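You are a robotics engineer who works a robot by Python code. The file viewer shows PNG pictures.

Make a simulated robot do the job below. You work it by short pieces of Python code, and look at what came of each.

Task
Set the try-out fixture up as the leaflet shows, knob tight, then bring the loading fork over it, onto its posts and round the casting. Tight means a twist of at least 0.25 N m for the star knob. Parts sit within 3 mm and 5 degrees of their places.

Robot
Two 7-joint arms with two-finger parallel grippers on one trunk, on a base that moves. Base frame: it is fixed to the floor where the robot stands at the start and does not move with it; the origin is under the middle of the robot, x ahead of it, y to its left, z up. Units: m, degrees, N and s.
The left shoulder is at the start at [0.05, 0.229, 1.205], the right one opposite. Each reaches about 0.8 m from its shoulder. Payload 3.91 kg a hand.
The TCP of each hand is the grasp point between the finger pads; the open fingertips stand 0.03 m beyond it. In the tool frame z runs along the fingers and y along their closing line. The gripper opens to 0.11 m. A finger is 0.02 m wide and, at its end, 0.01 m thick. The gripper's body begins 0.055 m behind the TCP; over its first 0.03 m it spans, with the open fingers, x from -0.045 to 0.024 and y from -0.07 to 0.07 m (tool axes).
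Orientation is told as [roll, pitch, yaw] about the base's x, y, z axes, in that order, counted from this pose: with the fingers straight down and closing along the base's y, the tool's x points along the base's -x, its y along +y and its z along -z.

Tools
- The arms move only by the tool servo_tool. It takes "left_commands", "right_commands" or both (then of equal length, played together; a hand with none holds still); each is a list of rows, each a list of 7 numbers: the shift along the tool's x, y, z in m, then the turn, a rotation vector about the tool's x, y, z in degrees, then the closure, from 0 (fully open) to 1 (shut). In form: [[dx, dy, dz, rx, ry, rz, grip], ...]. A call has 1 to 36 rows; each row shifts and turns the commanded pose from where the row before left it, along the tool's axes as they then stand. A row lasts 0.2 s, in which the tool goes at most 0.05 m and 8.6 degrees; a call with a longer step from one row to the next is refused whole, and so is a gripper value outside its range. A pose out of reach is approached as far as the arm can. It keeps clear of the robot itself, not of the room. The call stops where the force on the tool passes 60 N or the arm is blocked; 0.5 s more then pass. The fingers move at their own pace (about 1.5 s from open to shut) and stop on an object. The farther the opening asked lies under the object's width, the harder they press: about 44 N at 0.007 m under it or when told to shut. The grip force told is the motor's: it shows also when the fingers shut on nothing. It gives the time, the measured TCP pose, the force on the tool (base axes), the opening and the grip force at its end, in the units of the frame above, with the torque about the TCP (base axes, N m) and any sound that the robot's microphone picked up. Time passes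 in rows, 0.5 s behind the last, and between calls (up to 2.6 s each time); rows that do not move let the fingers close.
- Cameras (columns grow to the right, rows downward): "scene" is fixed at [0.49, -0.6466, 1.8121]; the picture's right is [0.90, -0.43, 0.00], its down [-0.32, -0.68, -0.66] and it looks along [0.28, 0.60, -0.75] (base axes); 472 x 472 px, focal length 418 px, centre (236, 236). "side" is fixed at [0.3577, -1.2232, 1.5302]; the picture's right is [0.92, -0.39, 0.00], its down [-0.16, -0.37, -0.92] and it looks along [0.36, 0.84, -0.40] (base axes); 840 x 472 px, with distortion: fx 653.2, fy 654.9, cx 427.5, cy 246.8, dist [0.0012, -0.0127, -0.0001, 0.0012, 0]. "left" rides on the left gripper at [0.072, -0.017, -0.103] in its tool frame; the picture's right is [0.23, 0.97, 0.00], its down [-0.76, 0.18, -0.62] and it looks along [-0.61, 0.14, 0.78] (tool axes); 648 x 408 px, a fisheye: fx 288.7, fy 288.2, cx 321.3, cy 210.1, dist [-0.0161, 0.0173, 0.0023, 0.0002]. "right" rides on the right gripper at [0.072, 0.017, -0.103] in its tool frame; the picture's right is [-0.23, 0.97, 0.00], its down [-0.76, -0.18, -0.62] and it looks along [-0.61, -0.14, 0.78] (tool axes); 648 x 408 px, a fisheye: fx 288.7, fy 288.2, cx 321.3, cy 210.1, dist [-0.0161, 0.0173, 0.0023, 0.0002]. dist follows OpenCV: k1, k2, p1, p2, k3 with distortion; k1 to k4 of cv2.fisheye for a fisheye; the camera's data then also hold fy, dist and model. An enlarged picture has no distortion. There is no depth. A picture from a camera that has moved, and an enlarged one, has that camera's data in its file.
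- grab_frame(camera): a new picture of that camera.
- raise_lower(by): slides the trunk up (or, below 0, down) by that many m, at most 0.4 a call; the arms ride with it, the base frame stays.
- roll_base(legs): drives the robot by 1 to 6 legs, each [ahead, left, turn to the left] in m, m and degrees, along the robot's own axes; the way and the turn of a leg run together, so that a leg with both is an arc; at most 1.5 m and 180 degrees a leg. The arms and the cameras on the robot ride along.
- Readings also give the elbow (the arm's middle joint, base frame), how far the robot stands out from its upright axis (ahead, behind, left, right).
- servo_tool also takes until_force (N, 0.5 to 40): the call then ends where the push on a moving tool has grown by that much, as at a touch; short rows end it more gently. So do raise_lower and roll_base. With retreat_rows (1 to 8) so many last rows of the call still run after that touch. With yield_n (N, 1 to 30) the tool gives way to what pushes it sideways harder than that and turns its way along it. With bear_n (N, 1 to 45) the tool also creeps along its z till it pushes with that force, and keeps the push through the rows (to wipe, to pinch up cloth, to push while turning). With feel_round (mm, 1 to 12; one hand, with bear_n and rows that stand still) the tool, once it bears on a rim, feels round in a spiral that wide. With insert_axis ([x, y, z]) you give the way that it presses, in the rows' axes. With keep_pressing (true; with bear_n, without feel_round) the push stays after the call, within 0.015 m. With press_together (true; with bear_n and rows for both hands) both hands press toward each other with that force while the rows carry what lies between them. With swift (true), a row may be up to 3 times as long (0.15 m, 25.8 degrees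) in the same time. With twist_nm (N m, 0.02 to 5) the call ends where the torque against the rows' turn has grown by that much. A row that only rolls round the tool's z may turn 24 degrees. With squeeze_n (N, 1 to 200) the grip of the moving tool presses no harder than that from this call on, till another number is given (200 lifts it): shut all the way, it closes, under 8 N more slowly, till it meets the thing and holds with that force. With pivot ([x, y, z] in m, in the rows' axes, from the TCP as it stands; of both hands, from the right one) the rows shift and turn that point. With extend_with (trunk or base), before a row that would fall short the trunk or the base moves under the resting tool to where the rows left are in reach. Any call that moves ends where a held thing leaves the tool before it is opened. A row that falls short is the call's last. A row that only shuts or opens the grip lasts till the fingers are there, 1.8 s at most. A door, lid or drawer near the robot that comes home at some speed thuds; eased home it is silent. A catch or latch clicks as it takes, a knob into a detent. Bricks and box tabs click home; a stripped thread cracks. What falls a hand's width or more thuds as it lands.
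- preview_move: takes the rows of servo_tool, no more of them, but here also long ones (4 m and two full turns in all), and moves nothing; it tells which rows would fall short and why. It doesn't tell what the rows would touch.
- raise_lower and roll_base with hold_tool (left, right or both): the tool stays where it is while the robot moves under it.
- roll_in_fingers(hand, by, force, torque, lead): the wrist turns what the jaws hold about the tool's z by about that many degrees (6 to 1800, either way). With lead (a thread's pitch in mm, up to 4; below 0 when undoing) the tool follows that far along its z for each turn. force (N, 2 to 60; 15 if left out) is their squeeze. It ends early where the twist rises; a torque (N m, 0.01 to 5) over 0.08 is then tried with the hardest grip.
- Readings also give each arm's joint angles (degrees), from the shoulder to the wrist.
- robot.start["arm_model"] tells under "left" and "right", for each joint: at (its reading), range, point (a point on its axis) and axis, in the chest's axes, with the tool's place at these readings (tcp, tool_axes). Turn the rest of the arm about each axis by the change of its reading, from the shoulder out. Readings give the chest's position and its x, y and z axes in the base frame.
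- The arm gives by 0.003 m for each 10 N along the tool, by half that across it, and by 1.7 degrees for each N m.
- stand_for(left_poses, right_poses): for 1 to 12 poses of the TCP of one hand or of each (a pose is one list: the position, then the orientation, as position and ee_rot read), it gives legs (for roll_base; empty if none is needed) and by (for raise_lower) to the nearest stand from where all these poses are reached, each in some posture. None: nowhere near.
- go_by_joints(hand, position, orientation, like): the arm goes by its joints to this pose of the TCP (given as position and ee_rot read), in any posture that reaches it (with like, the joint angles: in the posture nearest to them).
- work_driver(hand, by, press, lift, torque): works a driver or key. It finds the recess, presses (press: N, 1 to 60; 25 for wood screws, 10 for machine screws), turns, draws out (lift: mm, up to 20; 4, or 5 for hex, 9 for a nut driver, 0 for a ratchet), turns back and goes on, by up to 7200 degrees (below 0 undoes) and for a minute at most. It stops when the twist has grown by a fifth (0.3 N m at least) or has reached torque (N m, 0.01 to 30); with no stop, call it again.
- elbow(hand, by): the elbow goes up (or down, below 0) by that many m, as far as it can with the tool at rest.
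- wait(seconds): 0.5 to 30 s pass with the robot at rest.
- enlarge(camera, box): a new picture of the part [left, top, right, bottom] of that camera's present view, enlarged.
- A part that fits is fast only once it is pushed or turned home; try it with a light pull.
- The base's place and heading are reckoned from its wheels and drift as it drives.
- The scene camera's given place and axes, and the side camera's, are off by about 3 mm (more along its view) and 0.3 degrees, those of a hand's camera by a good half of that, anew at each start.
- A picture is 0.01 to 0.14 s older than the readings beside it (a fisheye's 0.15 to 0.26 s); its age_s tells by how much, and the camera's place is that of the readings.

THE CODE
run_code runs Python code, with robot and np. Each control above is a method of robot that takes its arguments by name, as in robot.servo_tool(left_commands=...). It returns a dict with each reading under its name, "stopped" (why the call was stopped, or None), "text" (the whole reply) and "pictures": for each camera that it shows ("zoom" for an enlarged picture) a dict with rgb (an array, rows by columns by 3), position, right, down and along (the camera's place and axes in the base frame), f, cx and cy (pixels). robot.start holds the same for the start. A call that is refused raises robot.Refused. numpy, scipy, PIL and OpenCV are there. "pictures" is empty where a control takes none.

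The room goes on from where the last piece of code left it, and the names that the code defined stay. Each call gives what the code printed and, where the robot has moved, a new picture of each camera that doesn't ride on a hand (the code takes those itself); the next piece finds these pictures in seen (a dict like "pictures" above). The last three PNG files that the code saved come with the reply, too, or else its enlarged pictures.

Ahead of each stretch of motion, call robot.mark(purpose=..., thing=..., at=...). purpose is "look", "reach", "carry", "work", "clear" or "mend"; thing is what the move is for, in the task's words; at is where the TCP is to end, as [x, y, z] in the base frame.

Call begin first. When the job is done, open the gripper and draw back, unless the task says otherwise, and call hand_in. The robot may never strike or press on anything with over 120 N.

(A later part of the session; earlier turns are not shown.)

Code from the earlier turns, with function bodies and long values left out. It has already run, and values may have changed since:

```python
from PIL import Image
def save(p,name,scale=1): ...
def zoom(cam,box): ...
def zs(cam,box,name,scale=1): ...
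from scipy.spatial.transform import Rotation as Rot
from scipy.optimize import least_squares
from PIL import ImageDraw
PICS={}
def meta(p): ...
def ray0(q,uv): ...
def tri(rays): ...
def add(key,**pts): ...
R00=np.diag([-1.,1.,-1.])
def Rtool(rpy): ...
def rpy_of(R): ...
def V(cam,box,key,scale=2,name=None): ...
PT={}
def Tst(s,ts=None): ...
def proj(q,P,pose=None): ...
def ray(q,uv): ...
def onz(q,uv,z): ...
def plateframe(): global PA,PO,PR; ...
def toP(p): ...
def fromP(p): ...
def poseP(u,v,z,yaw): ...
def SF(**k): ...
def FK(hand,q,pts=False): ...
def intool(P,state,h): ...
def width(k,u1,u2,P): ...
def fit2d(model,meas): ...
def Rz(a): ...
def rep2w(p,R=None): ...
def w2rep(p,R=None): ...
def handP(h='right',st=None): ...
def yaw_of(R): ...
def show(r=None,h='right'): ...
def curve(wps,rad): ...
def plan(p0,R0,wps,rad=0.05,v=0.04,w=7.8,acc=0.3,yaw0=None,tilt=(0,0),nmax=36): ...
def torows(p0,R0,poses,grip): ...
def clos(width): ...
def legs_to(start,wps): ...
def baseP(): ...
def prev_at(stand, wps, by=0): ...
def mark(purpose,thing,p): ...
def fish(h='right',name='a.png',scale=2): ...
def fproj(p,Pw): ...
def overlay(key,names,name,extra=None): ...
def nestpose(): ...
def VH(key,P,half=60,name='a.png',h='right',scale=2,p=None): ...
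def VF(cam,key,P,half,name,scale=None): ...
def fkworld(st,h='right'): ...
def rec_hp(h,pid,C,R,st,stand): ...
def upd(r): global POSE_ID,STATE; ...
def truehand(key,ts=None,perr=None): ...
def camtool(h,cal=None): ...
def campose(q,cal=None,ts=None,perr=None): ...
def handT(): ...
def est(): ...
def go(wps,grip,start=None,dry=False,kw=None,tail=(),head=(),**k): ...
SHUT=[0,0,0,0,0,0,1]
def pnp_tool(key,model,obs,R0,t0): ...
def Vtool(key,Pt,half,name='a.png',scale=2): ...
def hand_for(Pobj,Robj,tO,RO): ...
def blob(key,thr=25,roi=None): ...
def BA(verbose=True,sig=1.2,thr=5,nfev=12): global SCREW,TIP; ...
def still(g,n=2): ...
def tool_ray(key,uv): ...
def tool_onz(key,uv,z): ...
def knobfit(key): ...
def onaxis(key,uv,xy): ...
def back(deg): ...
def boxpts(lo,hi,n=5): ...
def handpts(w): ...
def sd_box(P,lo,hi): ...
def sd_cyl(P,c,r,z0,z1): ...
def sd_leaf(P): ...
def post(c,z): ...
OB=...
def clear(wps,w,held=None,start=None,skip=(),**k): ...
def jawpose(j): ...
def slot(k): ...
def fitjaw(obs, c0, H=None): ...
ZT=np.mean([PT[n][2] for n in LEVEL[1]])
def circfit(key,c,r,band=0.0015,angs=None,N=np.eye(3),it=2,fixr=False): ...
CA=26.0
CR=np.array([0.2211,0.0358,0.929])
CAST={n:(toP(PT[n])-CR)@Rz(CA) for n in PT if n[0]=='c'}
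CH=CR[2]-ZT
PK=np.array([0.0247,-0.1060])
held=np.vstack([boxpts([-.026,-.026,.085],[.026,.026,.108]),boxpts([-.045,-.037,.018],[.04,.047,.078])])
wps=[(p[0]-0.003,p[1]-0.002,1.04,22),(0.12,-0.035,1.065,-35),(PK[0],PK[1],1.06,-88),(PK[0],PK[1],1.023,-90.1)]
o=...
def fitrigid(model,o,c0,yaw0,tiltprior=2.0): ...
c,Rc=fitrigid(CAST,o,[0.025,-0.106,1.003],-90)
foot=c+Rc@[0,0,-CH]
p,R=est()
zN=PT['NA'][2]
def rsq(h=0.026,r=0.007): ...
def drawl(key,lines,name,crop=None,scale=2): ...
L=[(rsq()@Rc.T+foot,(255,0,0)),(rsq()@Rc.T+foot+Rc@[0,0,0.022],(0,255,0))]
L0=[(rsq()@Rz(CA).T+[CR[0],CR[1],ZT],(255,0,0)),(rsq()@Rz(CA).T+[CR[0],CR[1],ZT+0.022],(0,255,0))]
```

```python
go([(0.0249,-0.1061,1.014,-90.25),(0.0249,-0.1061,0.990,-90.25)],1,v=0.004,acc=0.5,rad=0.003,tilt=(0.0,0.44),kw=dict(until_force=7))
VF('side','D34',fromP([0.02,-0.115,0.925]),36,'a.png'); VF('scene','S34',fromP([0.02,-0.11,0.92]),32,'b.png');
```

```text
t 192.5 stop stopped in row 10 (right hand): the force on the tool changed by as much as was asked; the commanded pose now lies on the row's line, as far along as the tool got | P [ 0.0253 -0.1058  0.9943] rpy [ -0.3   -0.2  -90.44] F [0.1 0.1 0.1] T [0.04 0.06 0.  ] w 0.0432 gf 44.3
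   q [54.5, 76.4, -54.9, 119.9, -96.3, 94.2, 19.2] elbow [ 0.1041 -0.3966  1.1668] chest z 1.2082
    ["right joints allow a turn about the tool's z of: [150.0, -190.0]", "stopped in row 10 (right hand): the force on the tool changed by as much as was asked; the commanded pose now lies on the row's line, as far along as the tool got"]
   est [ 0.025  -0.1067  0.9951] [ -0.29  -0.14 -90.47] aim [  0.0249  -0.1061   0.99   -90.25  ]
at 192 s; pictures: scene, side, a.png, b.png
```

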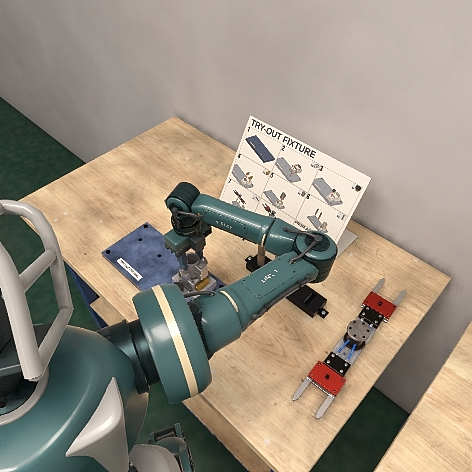

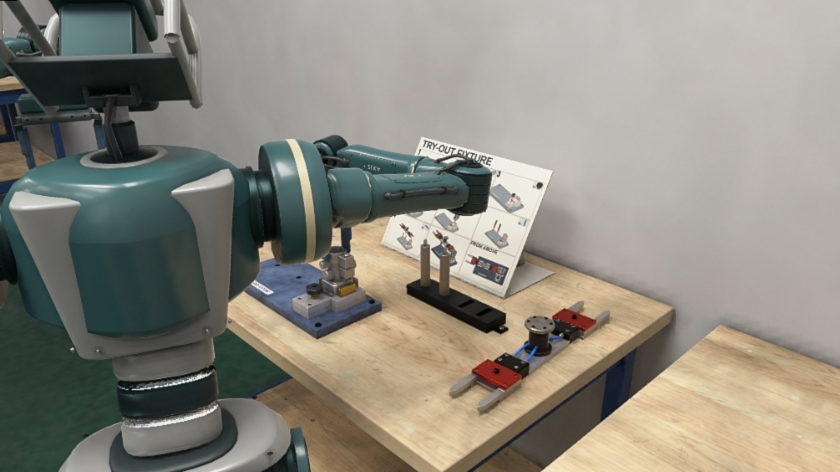

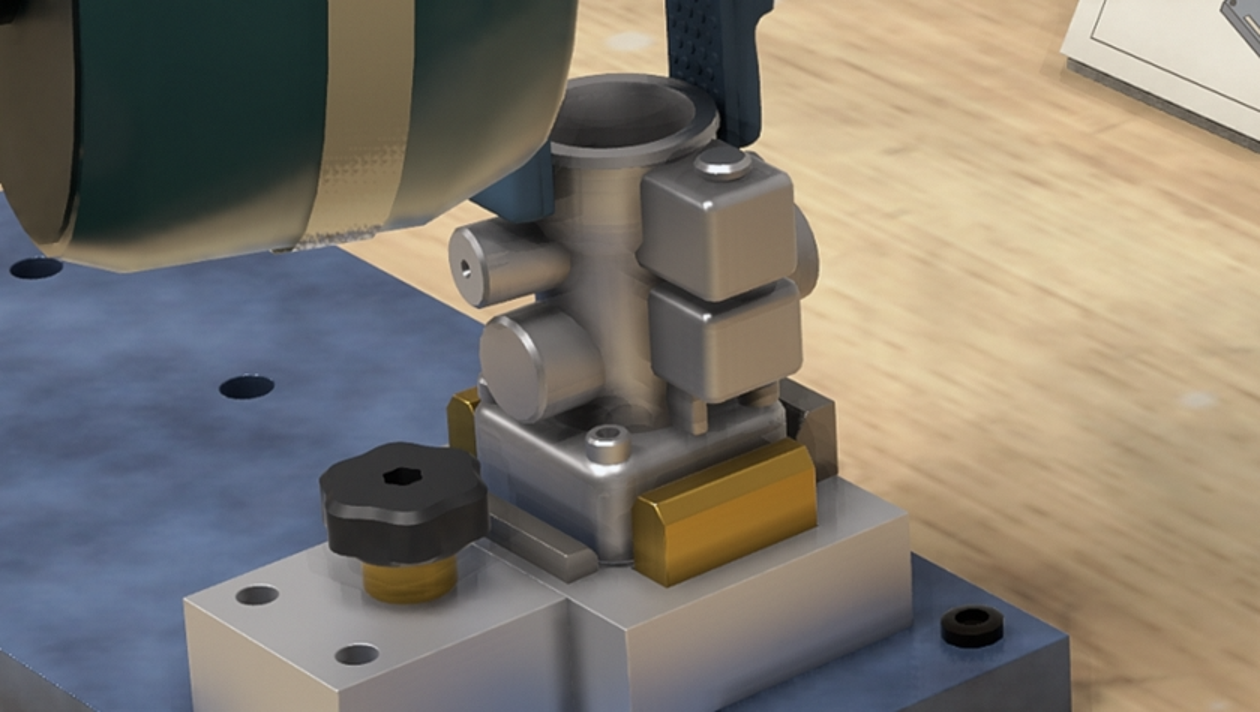

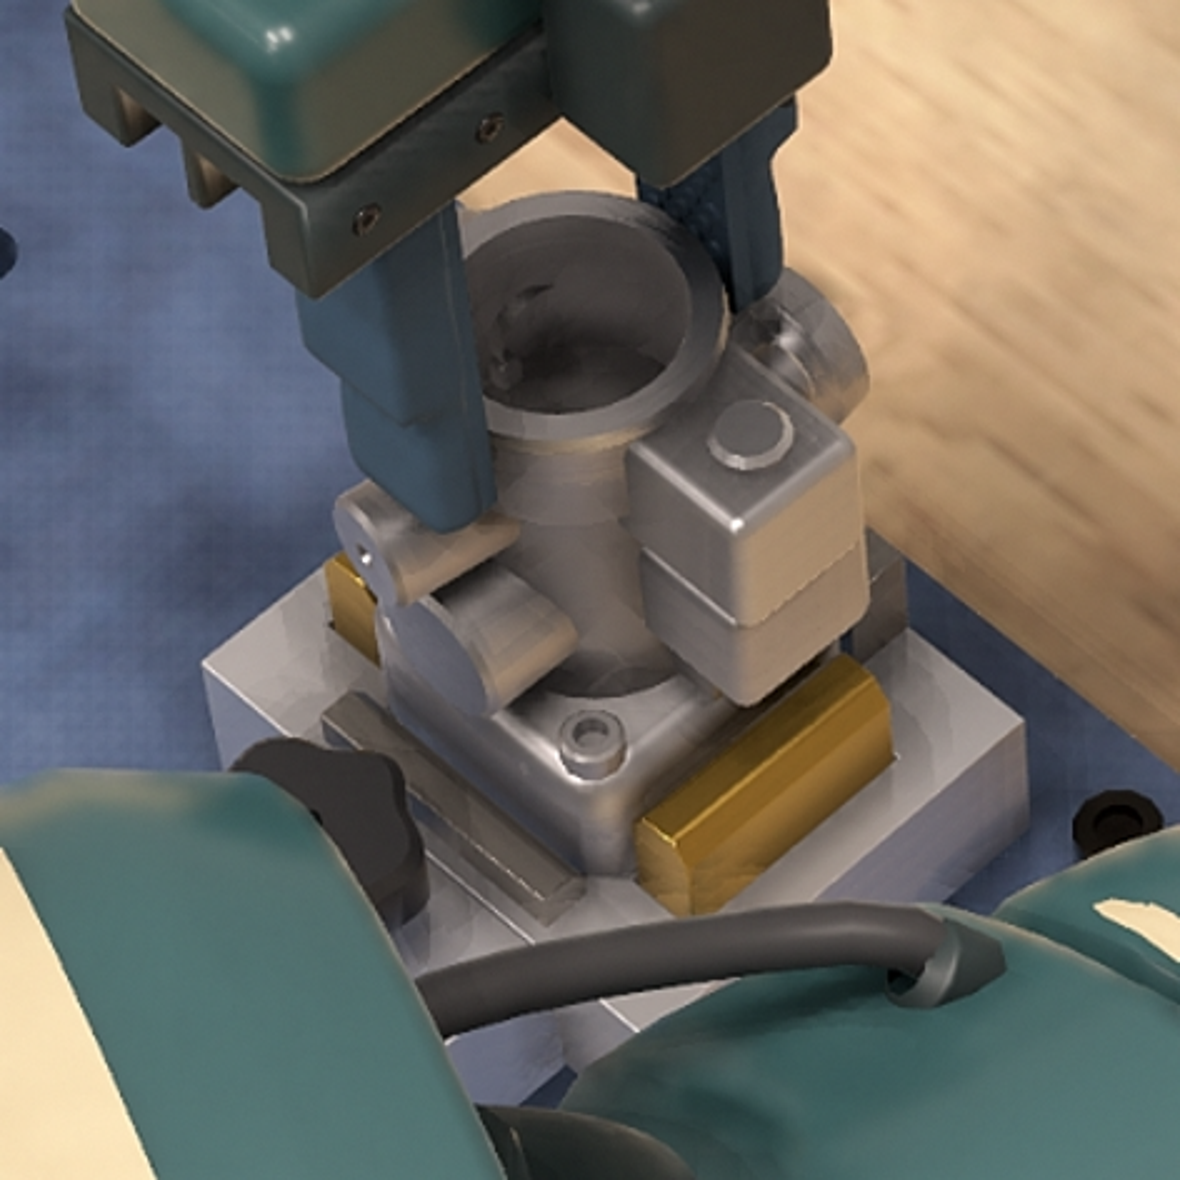

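```python
OB['cast']=lambda P:np.minimum(sd_cyl(P,(0.025,-0.106),.022,.886,.9765),np.minimum(sd_box(P,[-.011,-.152,.886],[.073,-.066,.960]),sd_box(P,[.015,-.152,.886],[.047,-.12,.976])))
g=clos(0.056); p,R=est()
mark('clear','casting',p)
r=upd(robot.servo_tool(right_commands=[[0,0,0,0,0,0,g]])); print(r['right_gripper_width'])
P1=toP(PT['po1']); P2=toP(PT['po2']); print(P1,P2,toP(PT['ps1']),toP(PT['ps2']))
p,R=est(); g2=clos(0.040); P1=np.array([0.2045,-0.1902,0.973])
wps=[(p[0],p[1],1.045,-90),(P1[0],P1[1],1.05,-90),(P1[0],P1[1],1.011,-90)]
clear(wps,0.056,rad=[0.03,0.03])
mark('reach','first post',(P1[0],P1[1],0.954))
go(wps,lambda n:[g]*4+[g2]*(n-4),rad=[0.03,0.03],v=0.032,acc=0.25,tail=still(g2))
VH('R36',fromP([0.2045,-0.21,0.95]),85)
VF('side','D36',fromP([0.02,-0.115,0.925]),36,'b.png');
```

```text
0.0561
[ 0.2052 -0.1895  0.9729] [ 0.2048 -0.2495  0.973 ] [ 0.2045 -0.1901  0.9586] [ 0.2042 -0.2503  0.9584]
{'hand:post1': (24.1, 0.97), 'hand:cast': (5.5, 0.0)}
t 196.0 stop None | P [ 0.2047 -0.1912  1.0108] rpy [ -0.3   -0.1  -89.94] F [-0.1 -0.4 -0.2] T [ 0.    0.   -0.02] w 0.0403 gf 0.1
   q [50.8, 93.0, -53.9, 95.3, -88.1, 86.8, -19.3] elbow [ 0.0898 -0.4665  1.219 ] chest z 1.2082
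    ["right joints allow a turn about the tool's z of: [190.0, -150.0]"]
   est [ 0.2044 -0.191   1.0104] [ -0.28  -0.04 -89.91] aim [  0.2045  -0.1902   1.011  -90.    ]
at 196 s; pictures: scene, side, a.png, b.png
```

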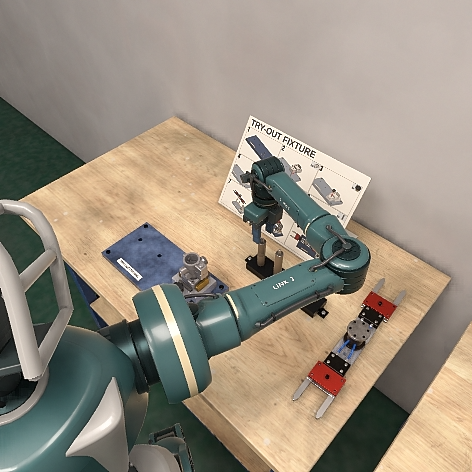

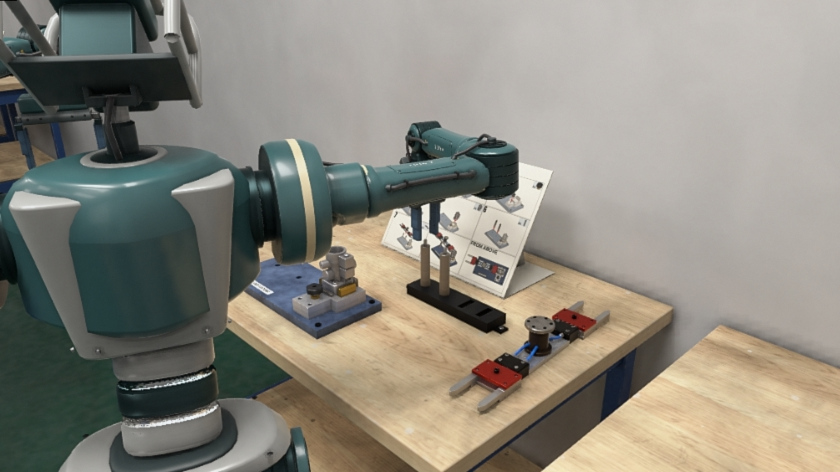

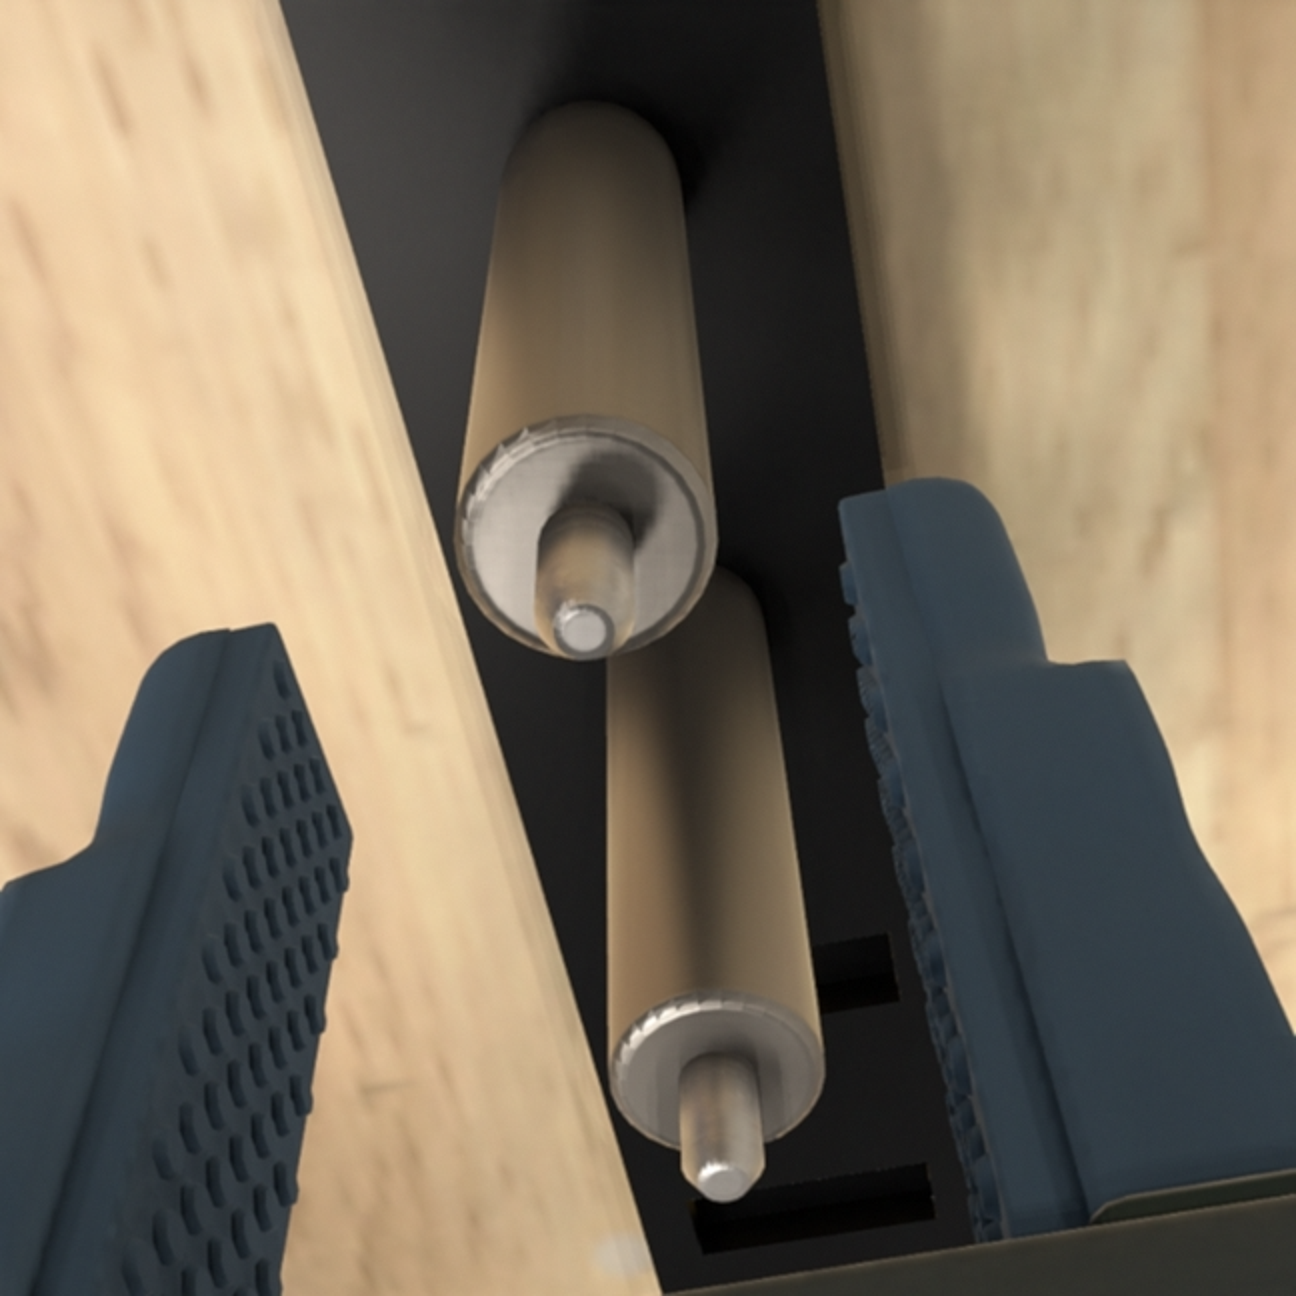

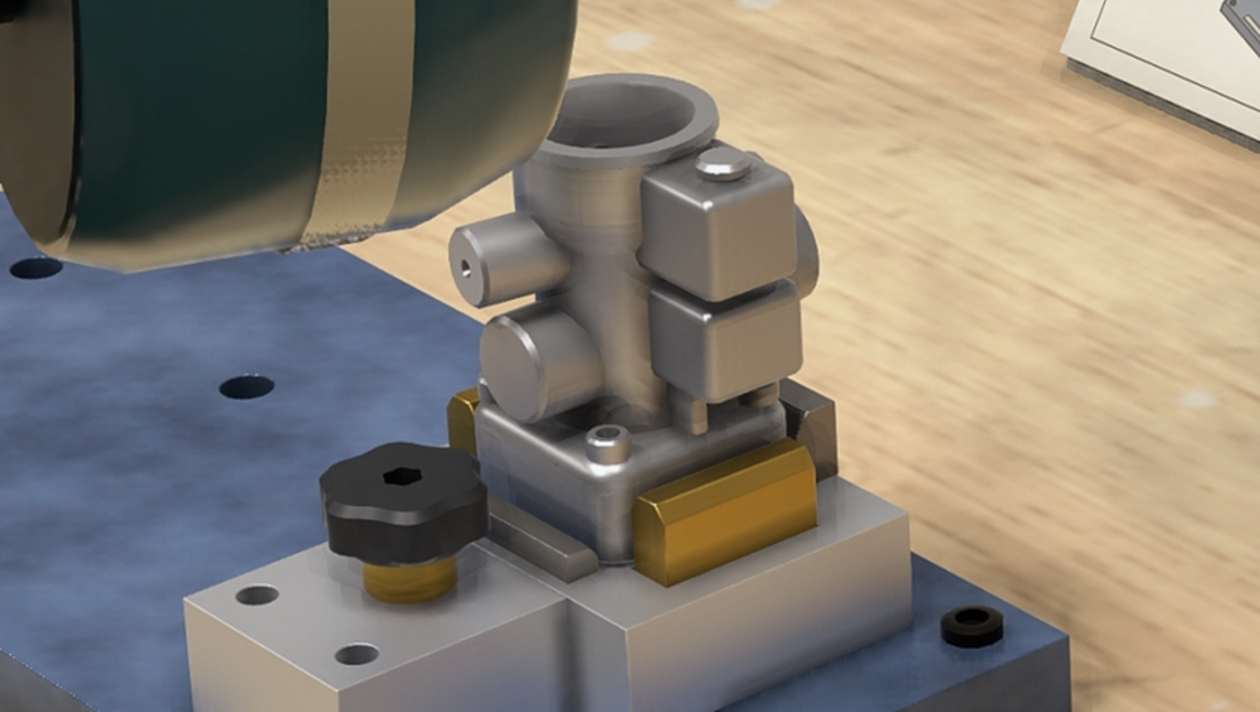

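```python
print(est())
```

```text
(array([ 0.2044, -0.191 ,  1.0104]), array([[-0.0015,  1.    , -0.0049],
       [ 1.    ,  0.0015, -0.0008],
       [-0.0008, -0.0049, -1.    ]]))
at 196 s; pictures: none, as the robot has not moved
```

```python
add('R36',po1=(582,630),ps1=(586,541),po2=(722,1183),ps2=(717,1073)); PICS['R36']['sig']=2
BA()
for n in ('po1','ps1','po2','ps2','h1','h2'): print(n,toP(PT[n]))
print(est()[0], rpy_of(est()[1]))
show()
from PIL import Image
Image.fromarray(PICS['R36']['rgb']).save('a.png') if 'rgb' in PICS['R36'] else print(PICS['R36'].keys())
```

```text
cost 179.5 rms 0.92 tip [0.0095 0.0008 0.0306] TS [ 0.0024 -0.0172 -0.0001] right [ 0.1 -0.8  2.9] [-0.02 -0.07  0.18]
('right', 31) true-cam [-0.12  1.15 -0.21] [ 0.001 -0.016  0.051] true-tcp [-0.55 -1.    0.48]
('right', 33) true-cam [-0.49  0.01 -1.36] [ 0.066 -0.027 -0.   ] true-tcp [-1.36 -0.38  0.9 ]
('right', 36) true-cam [0.34 0.17 0.16] [-0.033 -0.002 -0.019] true-tcp [-0.33  0.15 -0.54]
[(('j2b', 'S_jaw'), array([-4.8, -1.9]))]
po1 [ 0.2045 -0.19    0.9736]
ps1 [ 0.2047 -0.19    0.9584]
po2 [ 0.2043 -0.2499  0.9737]
ps2 [ 0.2047 -0.2499  0.9579]
h1 [0.025  0.1351 0.8588]
h2 [0.025  0.0453 0.8587]
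[ 0.2044 -0.1909  1.0103] [ -0.2842  -0.0449 -89.9186]
t 196.0 stop None | P [ 0.2047 -0.1911  1.0108] rpy [ -0.3   -0.1  -89.94] F [-0.1 -0.4 -0.2] T [ 0.    0.   -0.02] w 0.0403 gf 0.1
   q [50.8, 93.0, -53.9, 95.3, -88.1, 86.8, -19.3] elbow [ 0.0898 -0.4664  1.219 ] chest z 1.2082
    ["right joints allow a turn about the tool's z of: [190.0, -150.0]"]
at 196 s; pictures: a.png
```

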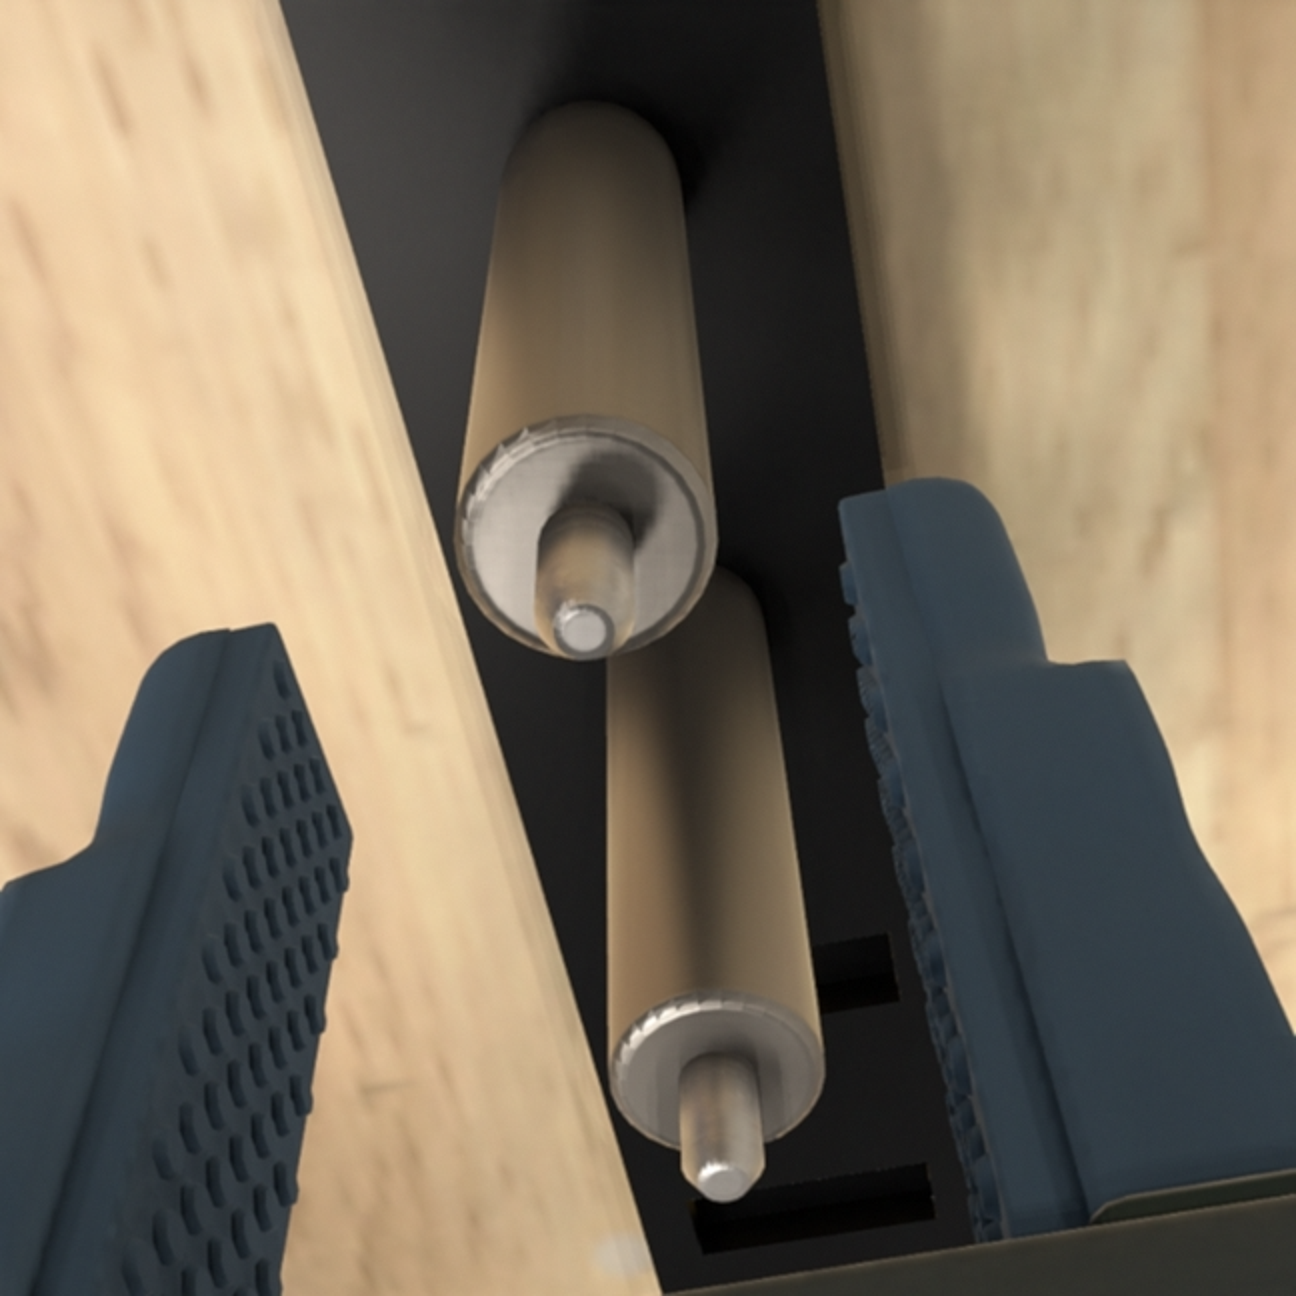

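```python
print(list(PICS.keys()))
p=robot.grab_frame(camera='scene')['pictures']['scene']; Image.fromarray(p['rgb']).resize((944,944),Image.LANCZOS).save('a.png')
p=robot.grab_frame(camera='side')['pictures']['side']; Image.fromarray(p['rgb']).resize((1680,944),Image.LANCZOS).save('b.png')
_=VF('side','tmpL',fromP(np.array([0.39,-0.12,0.97])),90,'c.png')
```

```text
['L_plate', 'S_plate', 'D_plate', 'D_nest', 'S_nest', 'R_plate', 'D_rack', 'S_rack', 'R_nest', 'D_fork', 'S_fork', 'L_fork', 'D_lf', 'S_lf', 'D_rf', 'D_cast', 'S_cast', 'L_cast', 'D_all', 'S_all', 'S_above', 'D_stud', 'S_knob', 'D_knob', 'D_leg', 'S_leg', 'D_hand', 'D_jaw', 'S_jaw', 'D_ab', 'R1_nest', 'D1_arm', 'R2_nest', 'D2', 'S2', 'R3_nest', 'D3', 'R4_nest', 'R5_a', 'R5_b', 'D5', 'S5', 'R5_nest', 'R6_a', 'R6_b', 'D6', 'D7', 'R8', 'D8', 'R9', 'D9', 'S9', 'R9b', 'R10', 'R10w', 'D10', 'R11', 'D11', 'R13', 'R13w', 'D13', 'D14', 'D15', 'D16', 'D17', 'R17', 'R17w', 'S17', 'D19', 'D20', 'R21', 'D21', 'R22', 'R23', 'R23w', 'D23', 'D24', 'R26', 'D26', 'R27', 'R28', 'R28w', 'D28', 'D29', 'D29c', 'S29c', 'R31', 'D31', 'R32', 'R33', 'R33w', 'D33', 'S33', 'D34', 'S34', 'R36', 'D36']
at 196 s; pictures: a.png, b.png, c.png
```

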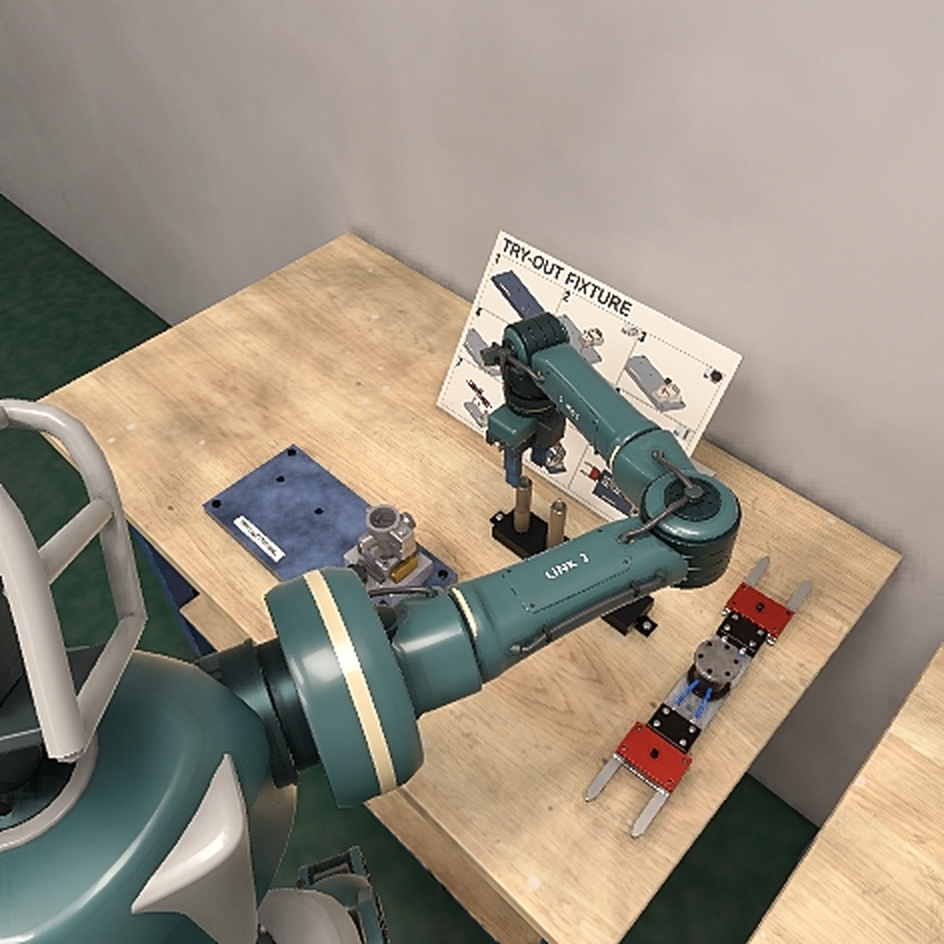

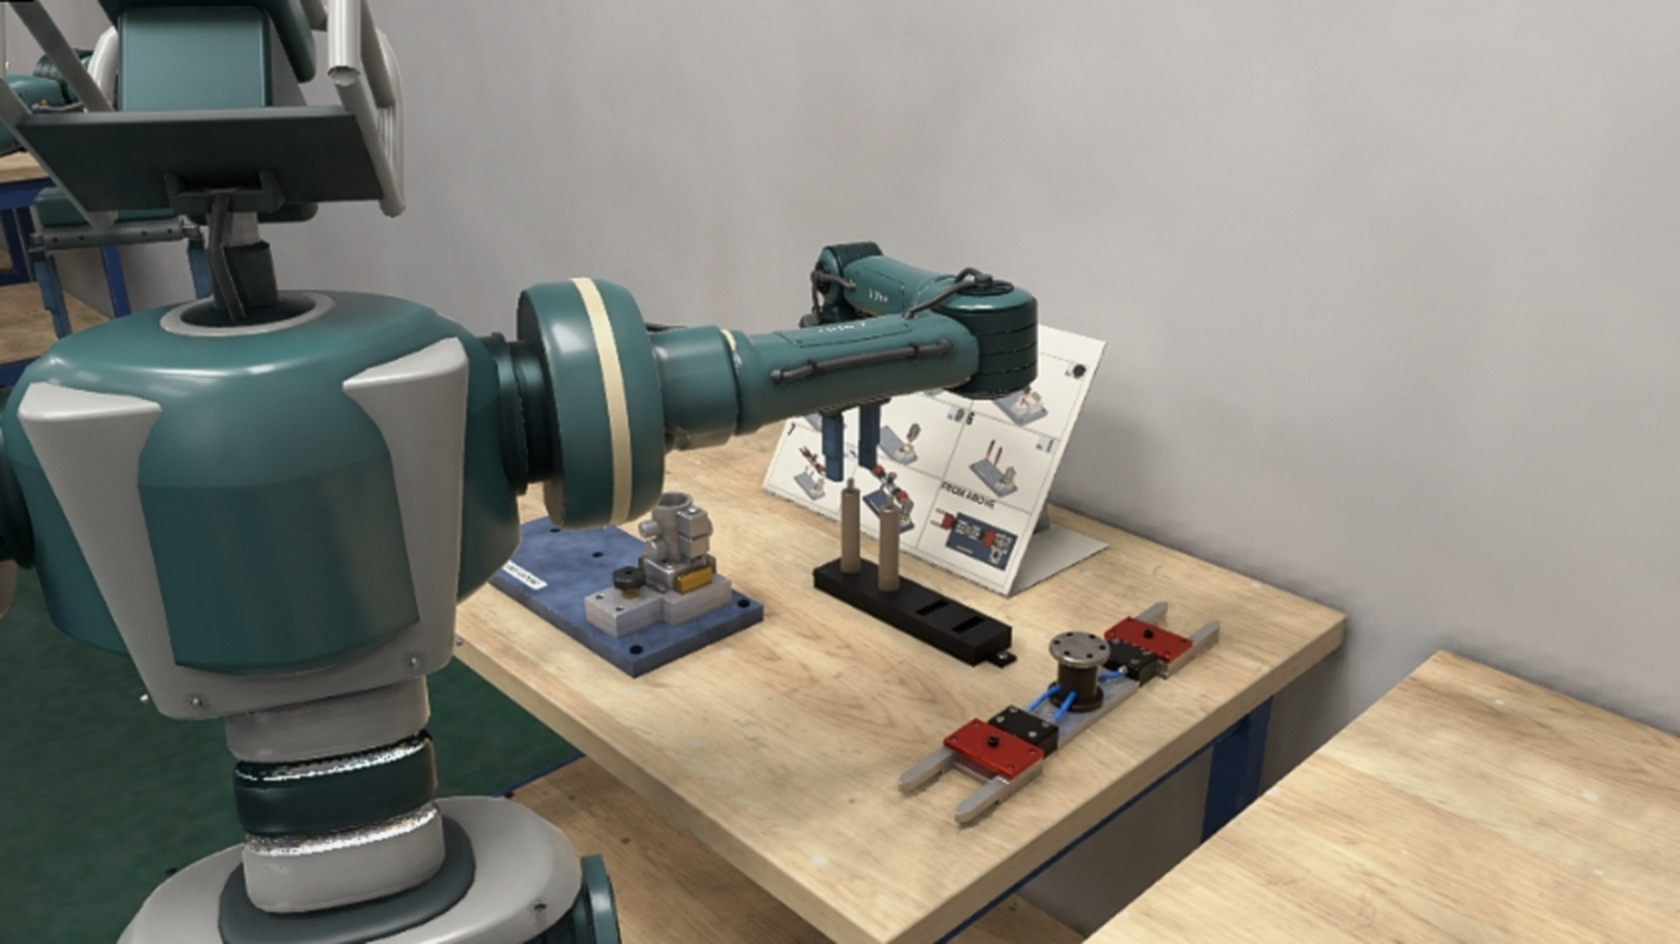

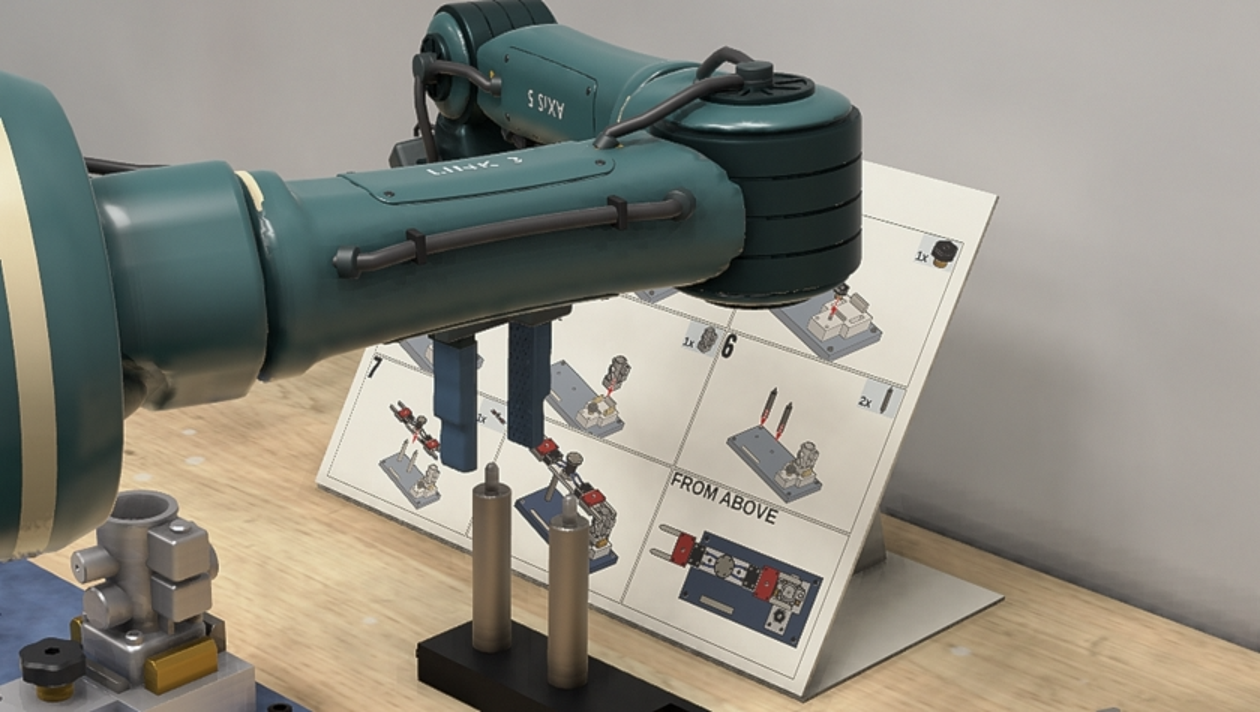

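```python
print(SHUT,g2)
tgt=(0.2046,-0.190,0.953,-90)
clear([tgt],0.040,skip=('post1',))
mark('reach','first post',tgt)
r=go([tgt],g2,v=0.022,acc=0.4,tail=[SHUT,SHUT])
_=VH('R37',fromP(np.array([0.2046,-0.19,0.92])),70,'a.png')
_=VF('side','D37',fromP(np.array([0.2046,-0.19,0.93])),50,'b.png')
```

```text
[0, 0, 0, 0, 0, 0, 1] 0.6363636363636364
{}
t 198.2 stop None | P [ 0.205  -0.1883  0.9525] rpy [  0.     0.3  -89.94] F [ 0.   0.6 -0.1] T [ 0.    0.01 -0.01] w 0.0214 gf 43.8
   q [45.8, 91.5, -58.3, 94.2, -89.8, 77.1, -19.1] elbow [ 0.0919 -0.4616  1.2091] chest z 1.2082
    ["right joints allow a turn about the tool's z of: [190.0, -150.0]"]
   est [ 0.2048 -0.1885  0.9527] [  0.03   0.3  -89.88] aim [  0.2046  -0.19     0.953  -90.    ]
at 198 s; pictures: scene, side, a.png, b.png
```

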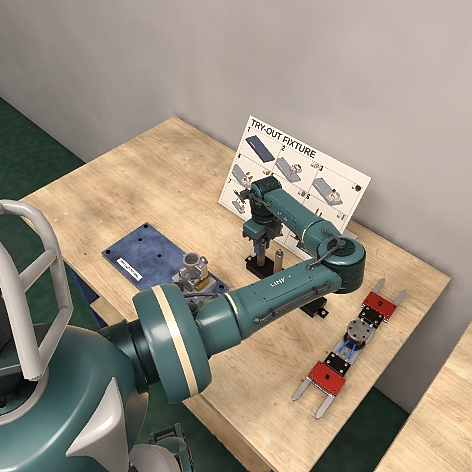

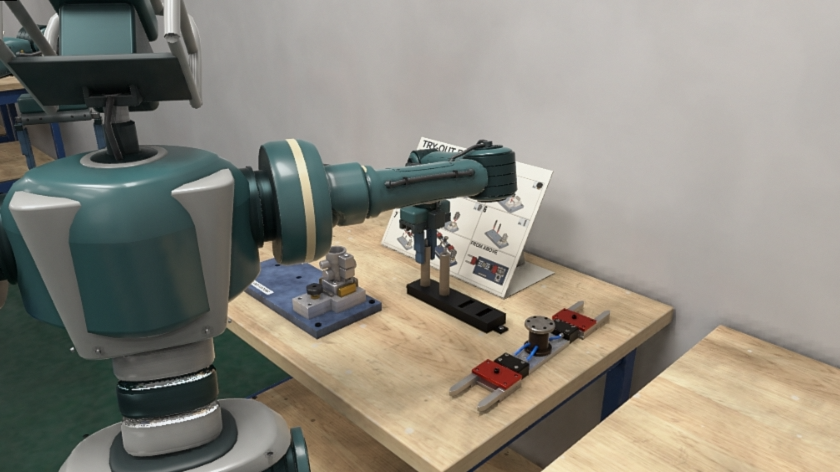

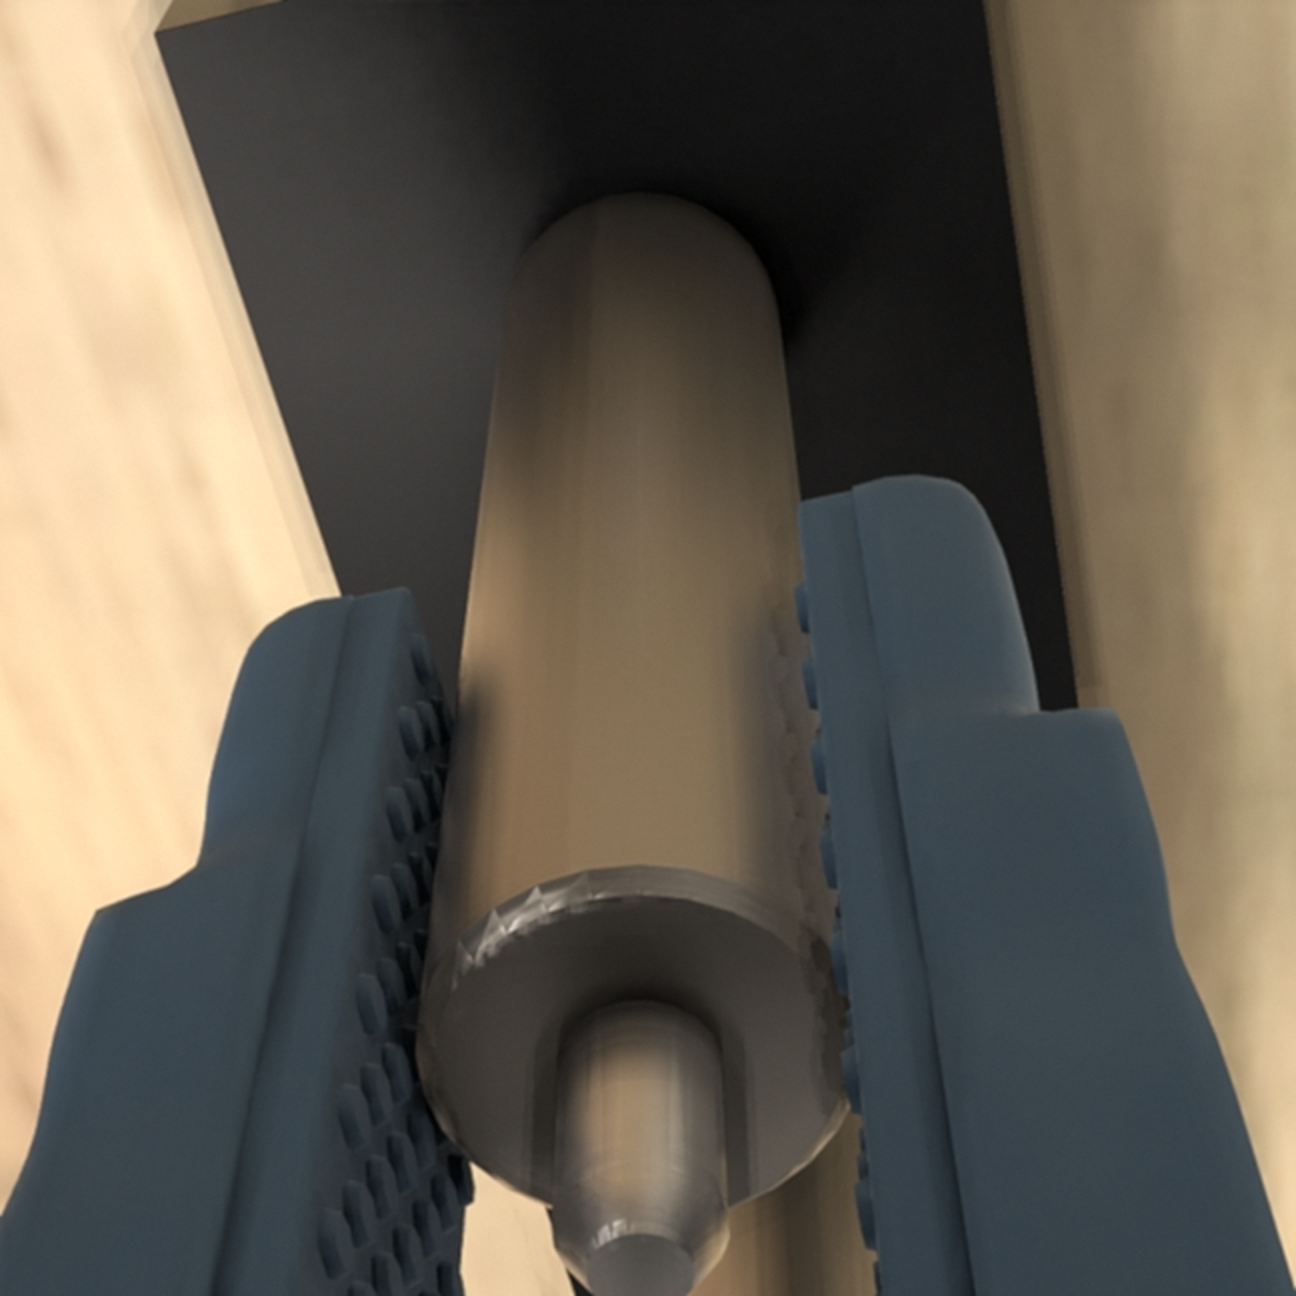

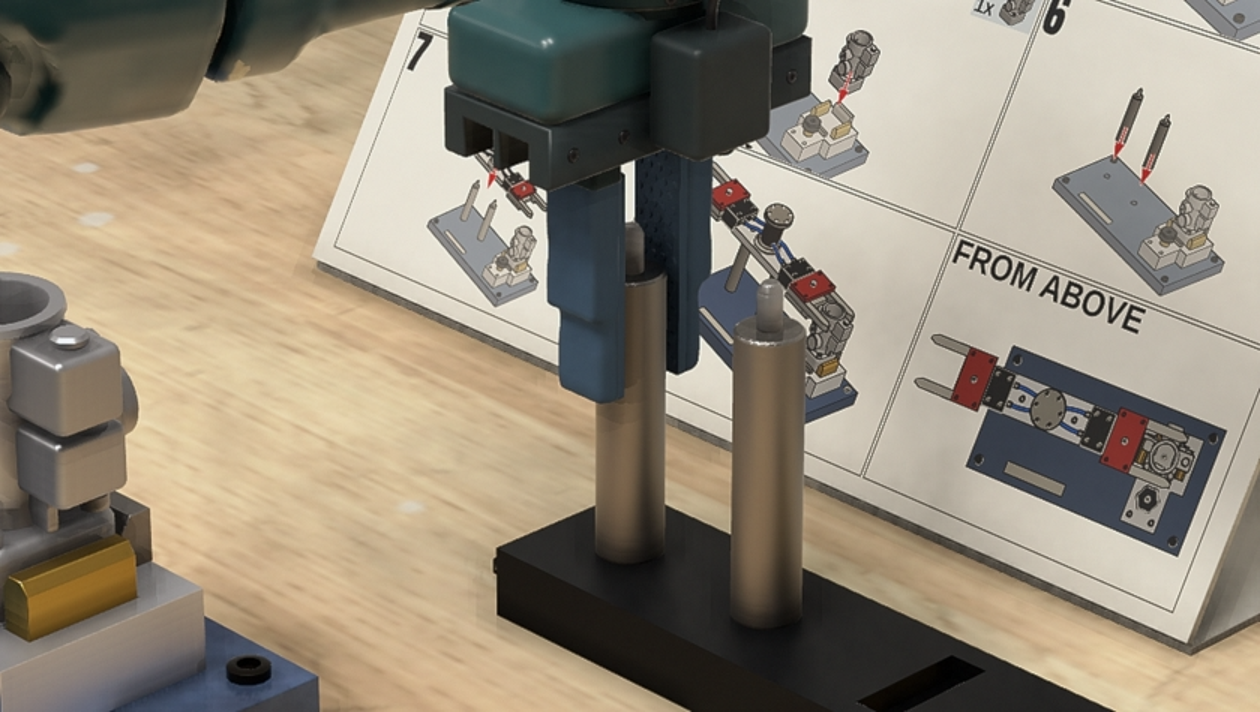

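```python
p,R=est()
PB=R.T@(np.array([0.2046,-0.190,0.8625])-p); PTOP=R.T@(np.array([0.2046,-0.190,0.9584])-p); print(PB,PTOP)
tl=Rot.from_matrix(R@(Rz(rpy_of(R)[2])@R00).T).as_rotvec(); print(np.degrees(tl))
tilt=tuple(np.degrees(tl[:2]))
off=R@PB
tgt=(0.025-off[0],0.1352-off[1],0.8586+0.025-off[2],-90)
wps=[(p[0],p[1],p[2]+0.060,-90),(tgt[0]+0.02,tgt[1]-0.036,p[2]+0.055,-90),tgt]
heldpost=boxpts([-0.011+PB[0],-0.011,-0.02],[0.011+PB[0],0.011,PB[2]])
heldpost=np.vstack([heldpost,boxpts([-0.006+PB[0],-0.006,PB[2]],[0.006+PB[0],0.006,PB[2]+0.018])])
clear(wps,0.022,held=heldpost,skip=('post1',),rad=0.03,tilt=tilt)
poses=plan(p,R,wps,rad=0.03,v=0.035,acc=0.2,tilt=tilt)
print(np.round([x[0] for x in poses],4))
rows=go(wps,1,rad=0.03,v=0.035,acc=0.2,tilt=tilt,dry=True)
```

```text
[-0.0019 -0.0002  0.0902] [-0.0014 -0.0002 -0.0057]
[ 0.2996 -0.0276 -0.0001]
{'held:table': (6.6, 0.0), 'held:rack': (-16.1, 0.0), 'held:plate': (7.1, 0.98)}
[[ 0.2048 -0.1885  0.9579]
 [ 0.2048 -0.1885  0.9699]
 [ 0.2046 -0.1882  0.9888]
 [ 0.1981 -0.1765  1.0094]
 [ 0.1825 -0.1482  1.012 ]
 [ 0.1659 -0.1181  1.0115]
 [ 0.1493 -0.088   1.011 ]
 [ 0.1327 -0.0579  1.0104]
 [ 0.116  -0.0277  1.0099]
 [ 0.0994  0.0024  1.0094]
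 [ 0.0828  0.0325  1.0089]
 [ 0.0662  0.0626  1.0084]
 [ 0.0505  0.091   1.0058]
 [ 0.039   0.1118  0.996 ]
 [ 0.0316  0.125   0.9847]
 [ 0.0271  0.1332  0.9771]
 [ 0.0252  0.1367  0.9738]]
17 rows; every row is in reach
at 198 s; pictures: scene, side
```

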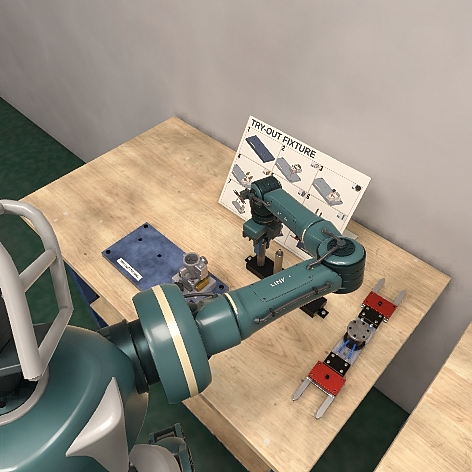

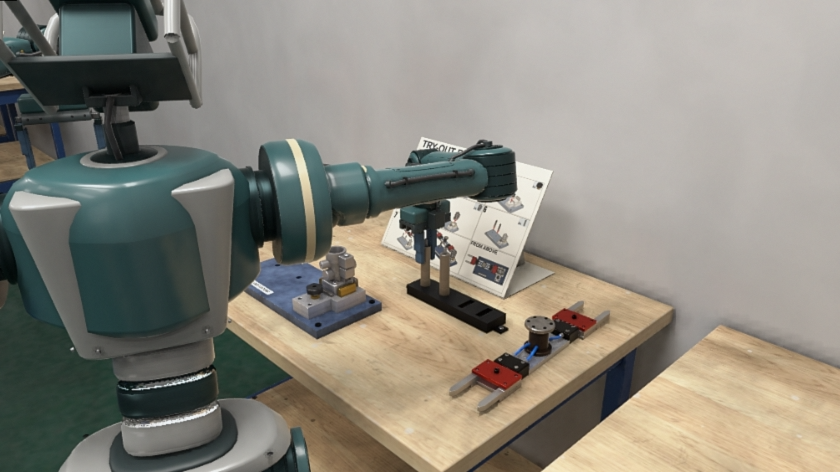

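```python
mark('carry','first post',(tgt[0],tgt[1],0.9488))
r=go(wps,1,rad=0.03,v=0.035,acc=0.2,tilt=tilt,tail=still(1))
_=VH('R38',fromP(np.array([0.025,0.1352,0.868])),40,'a.png')
_=VH('R38w',fromP(np.array([0.0,0.15,0.86])),110,'b.png')
_=VF('scene','S38',fromP(np.array([0.025,0.1352,0.88])),40,'c.png')
```

```text
t 202.1 stop None | P [0.0264 0.1361 0.9721] rpy [  0.2    0.1  -90.14] F [-0.6  1.3 -2.5] T [-0.01 -0.01  0.01] w 0.0214 gf 44.3
   q [71.0, 29.6, -61.0, 60.9, -114.1, 98.0, 3.6] elbow [ 0.0251 -0.1641  1.1269] chest z 1.2086
    ["right joints allow a turn about the tool's z of: [180.0, -170.0]"]
   est [0.0263 0.1365 0.9729] [  0.2    0.06 -90.11] aim [  0.0252   0.1367   0.9738 -90.    ]
at 202 s; pictures: scene, side, a.png, b.png, c.png
```

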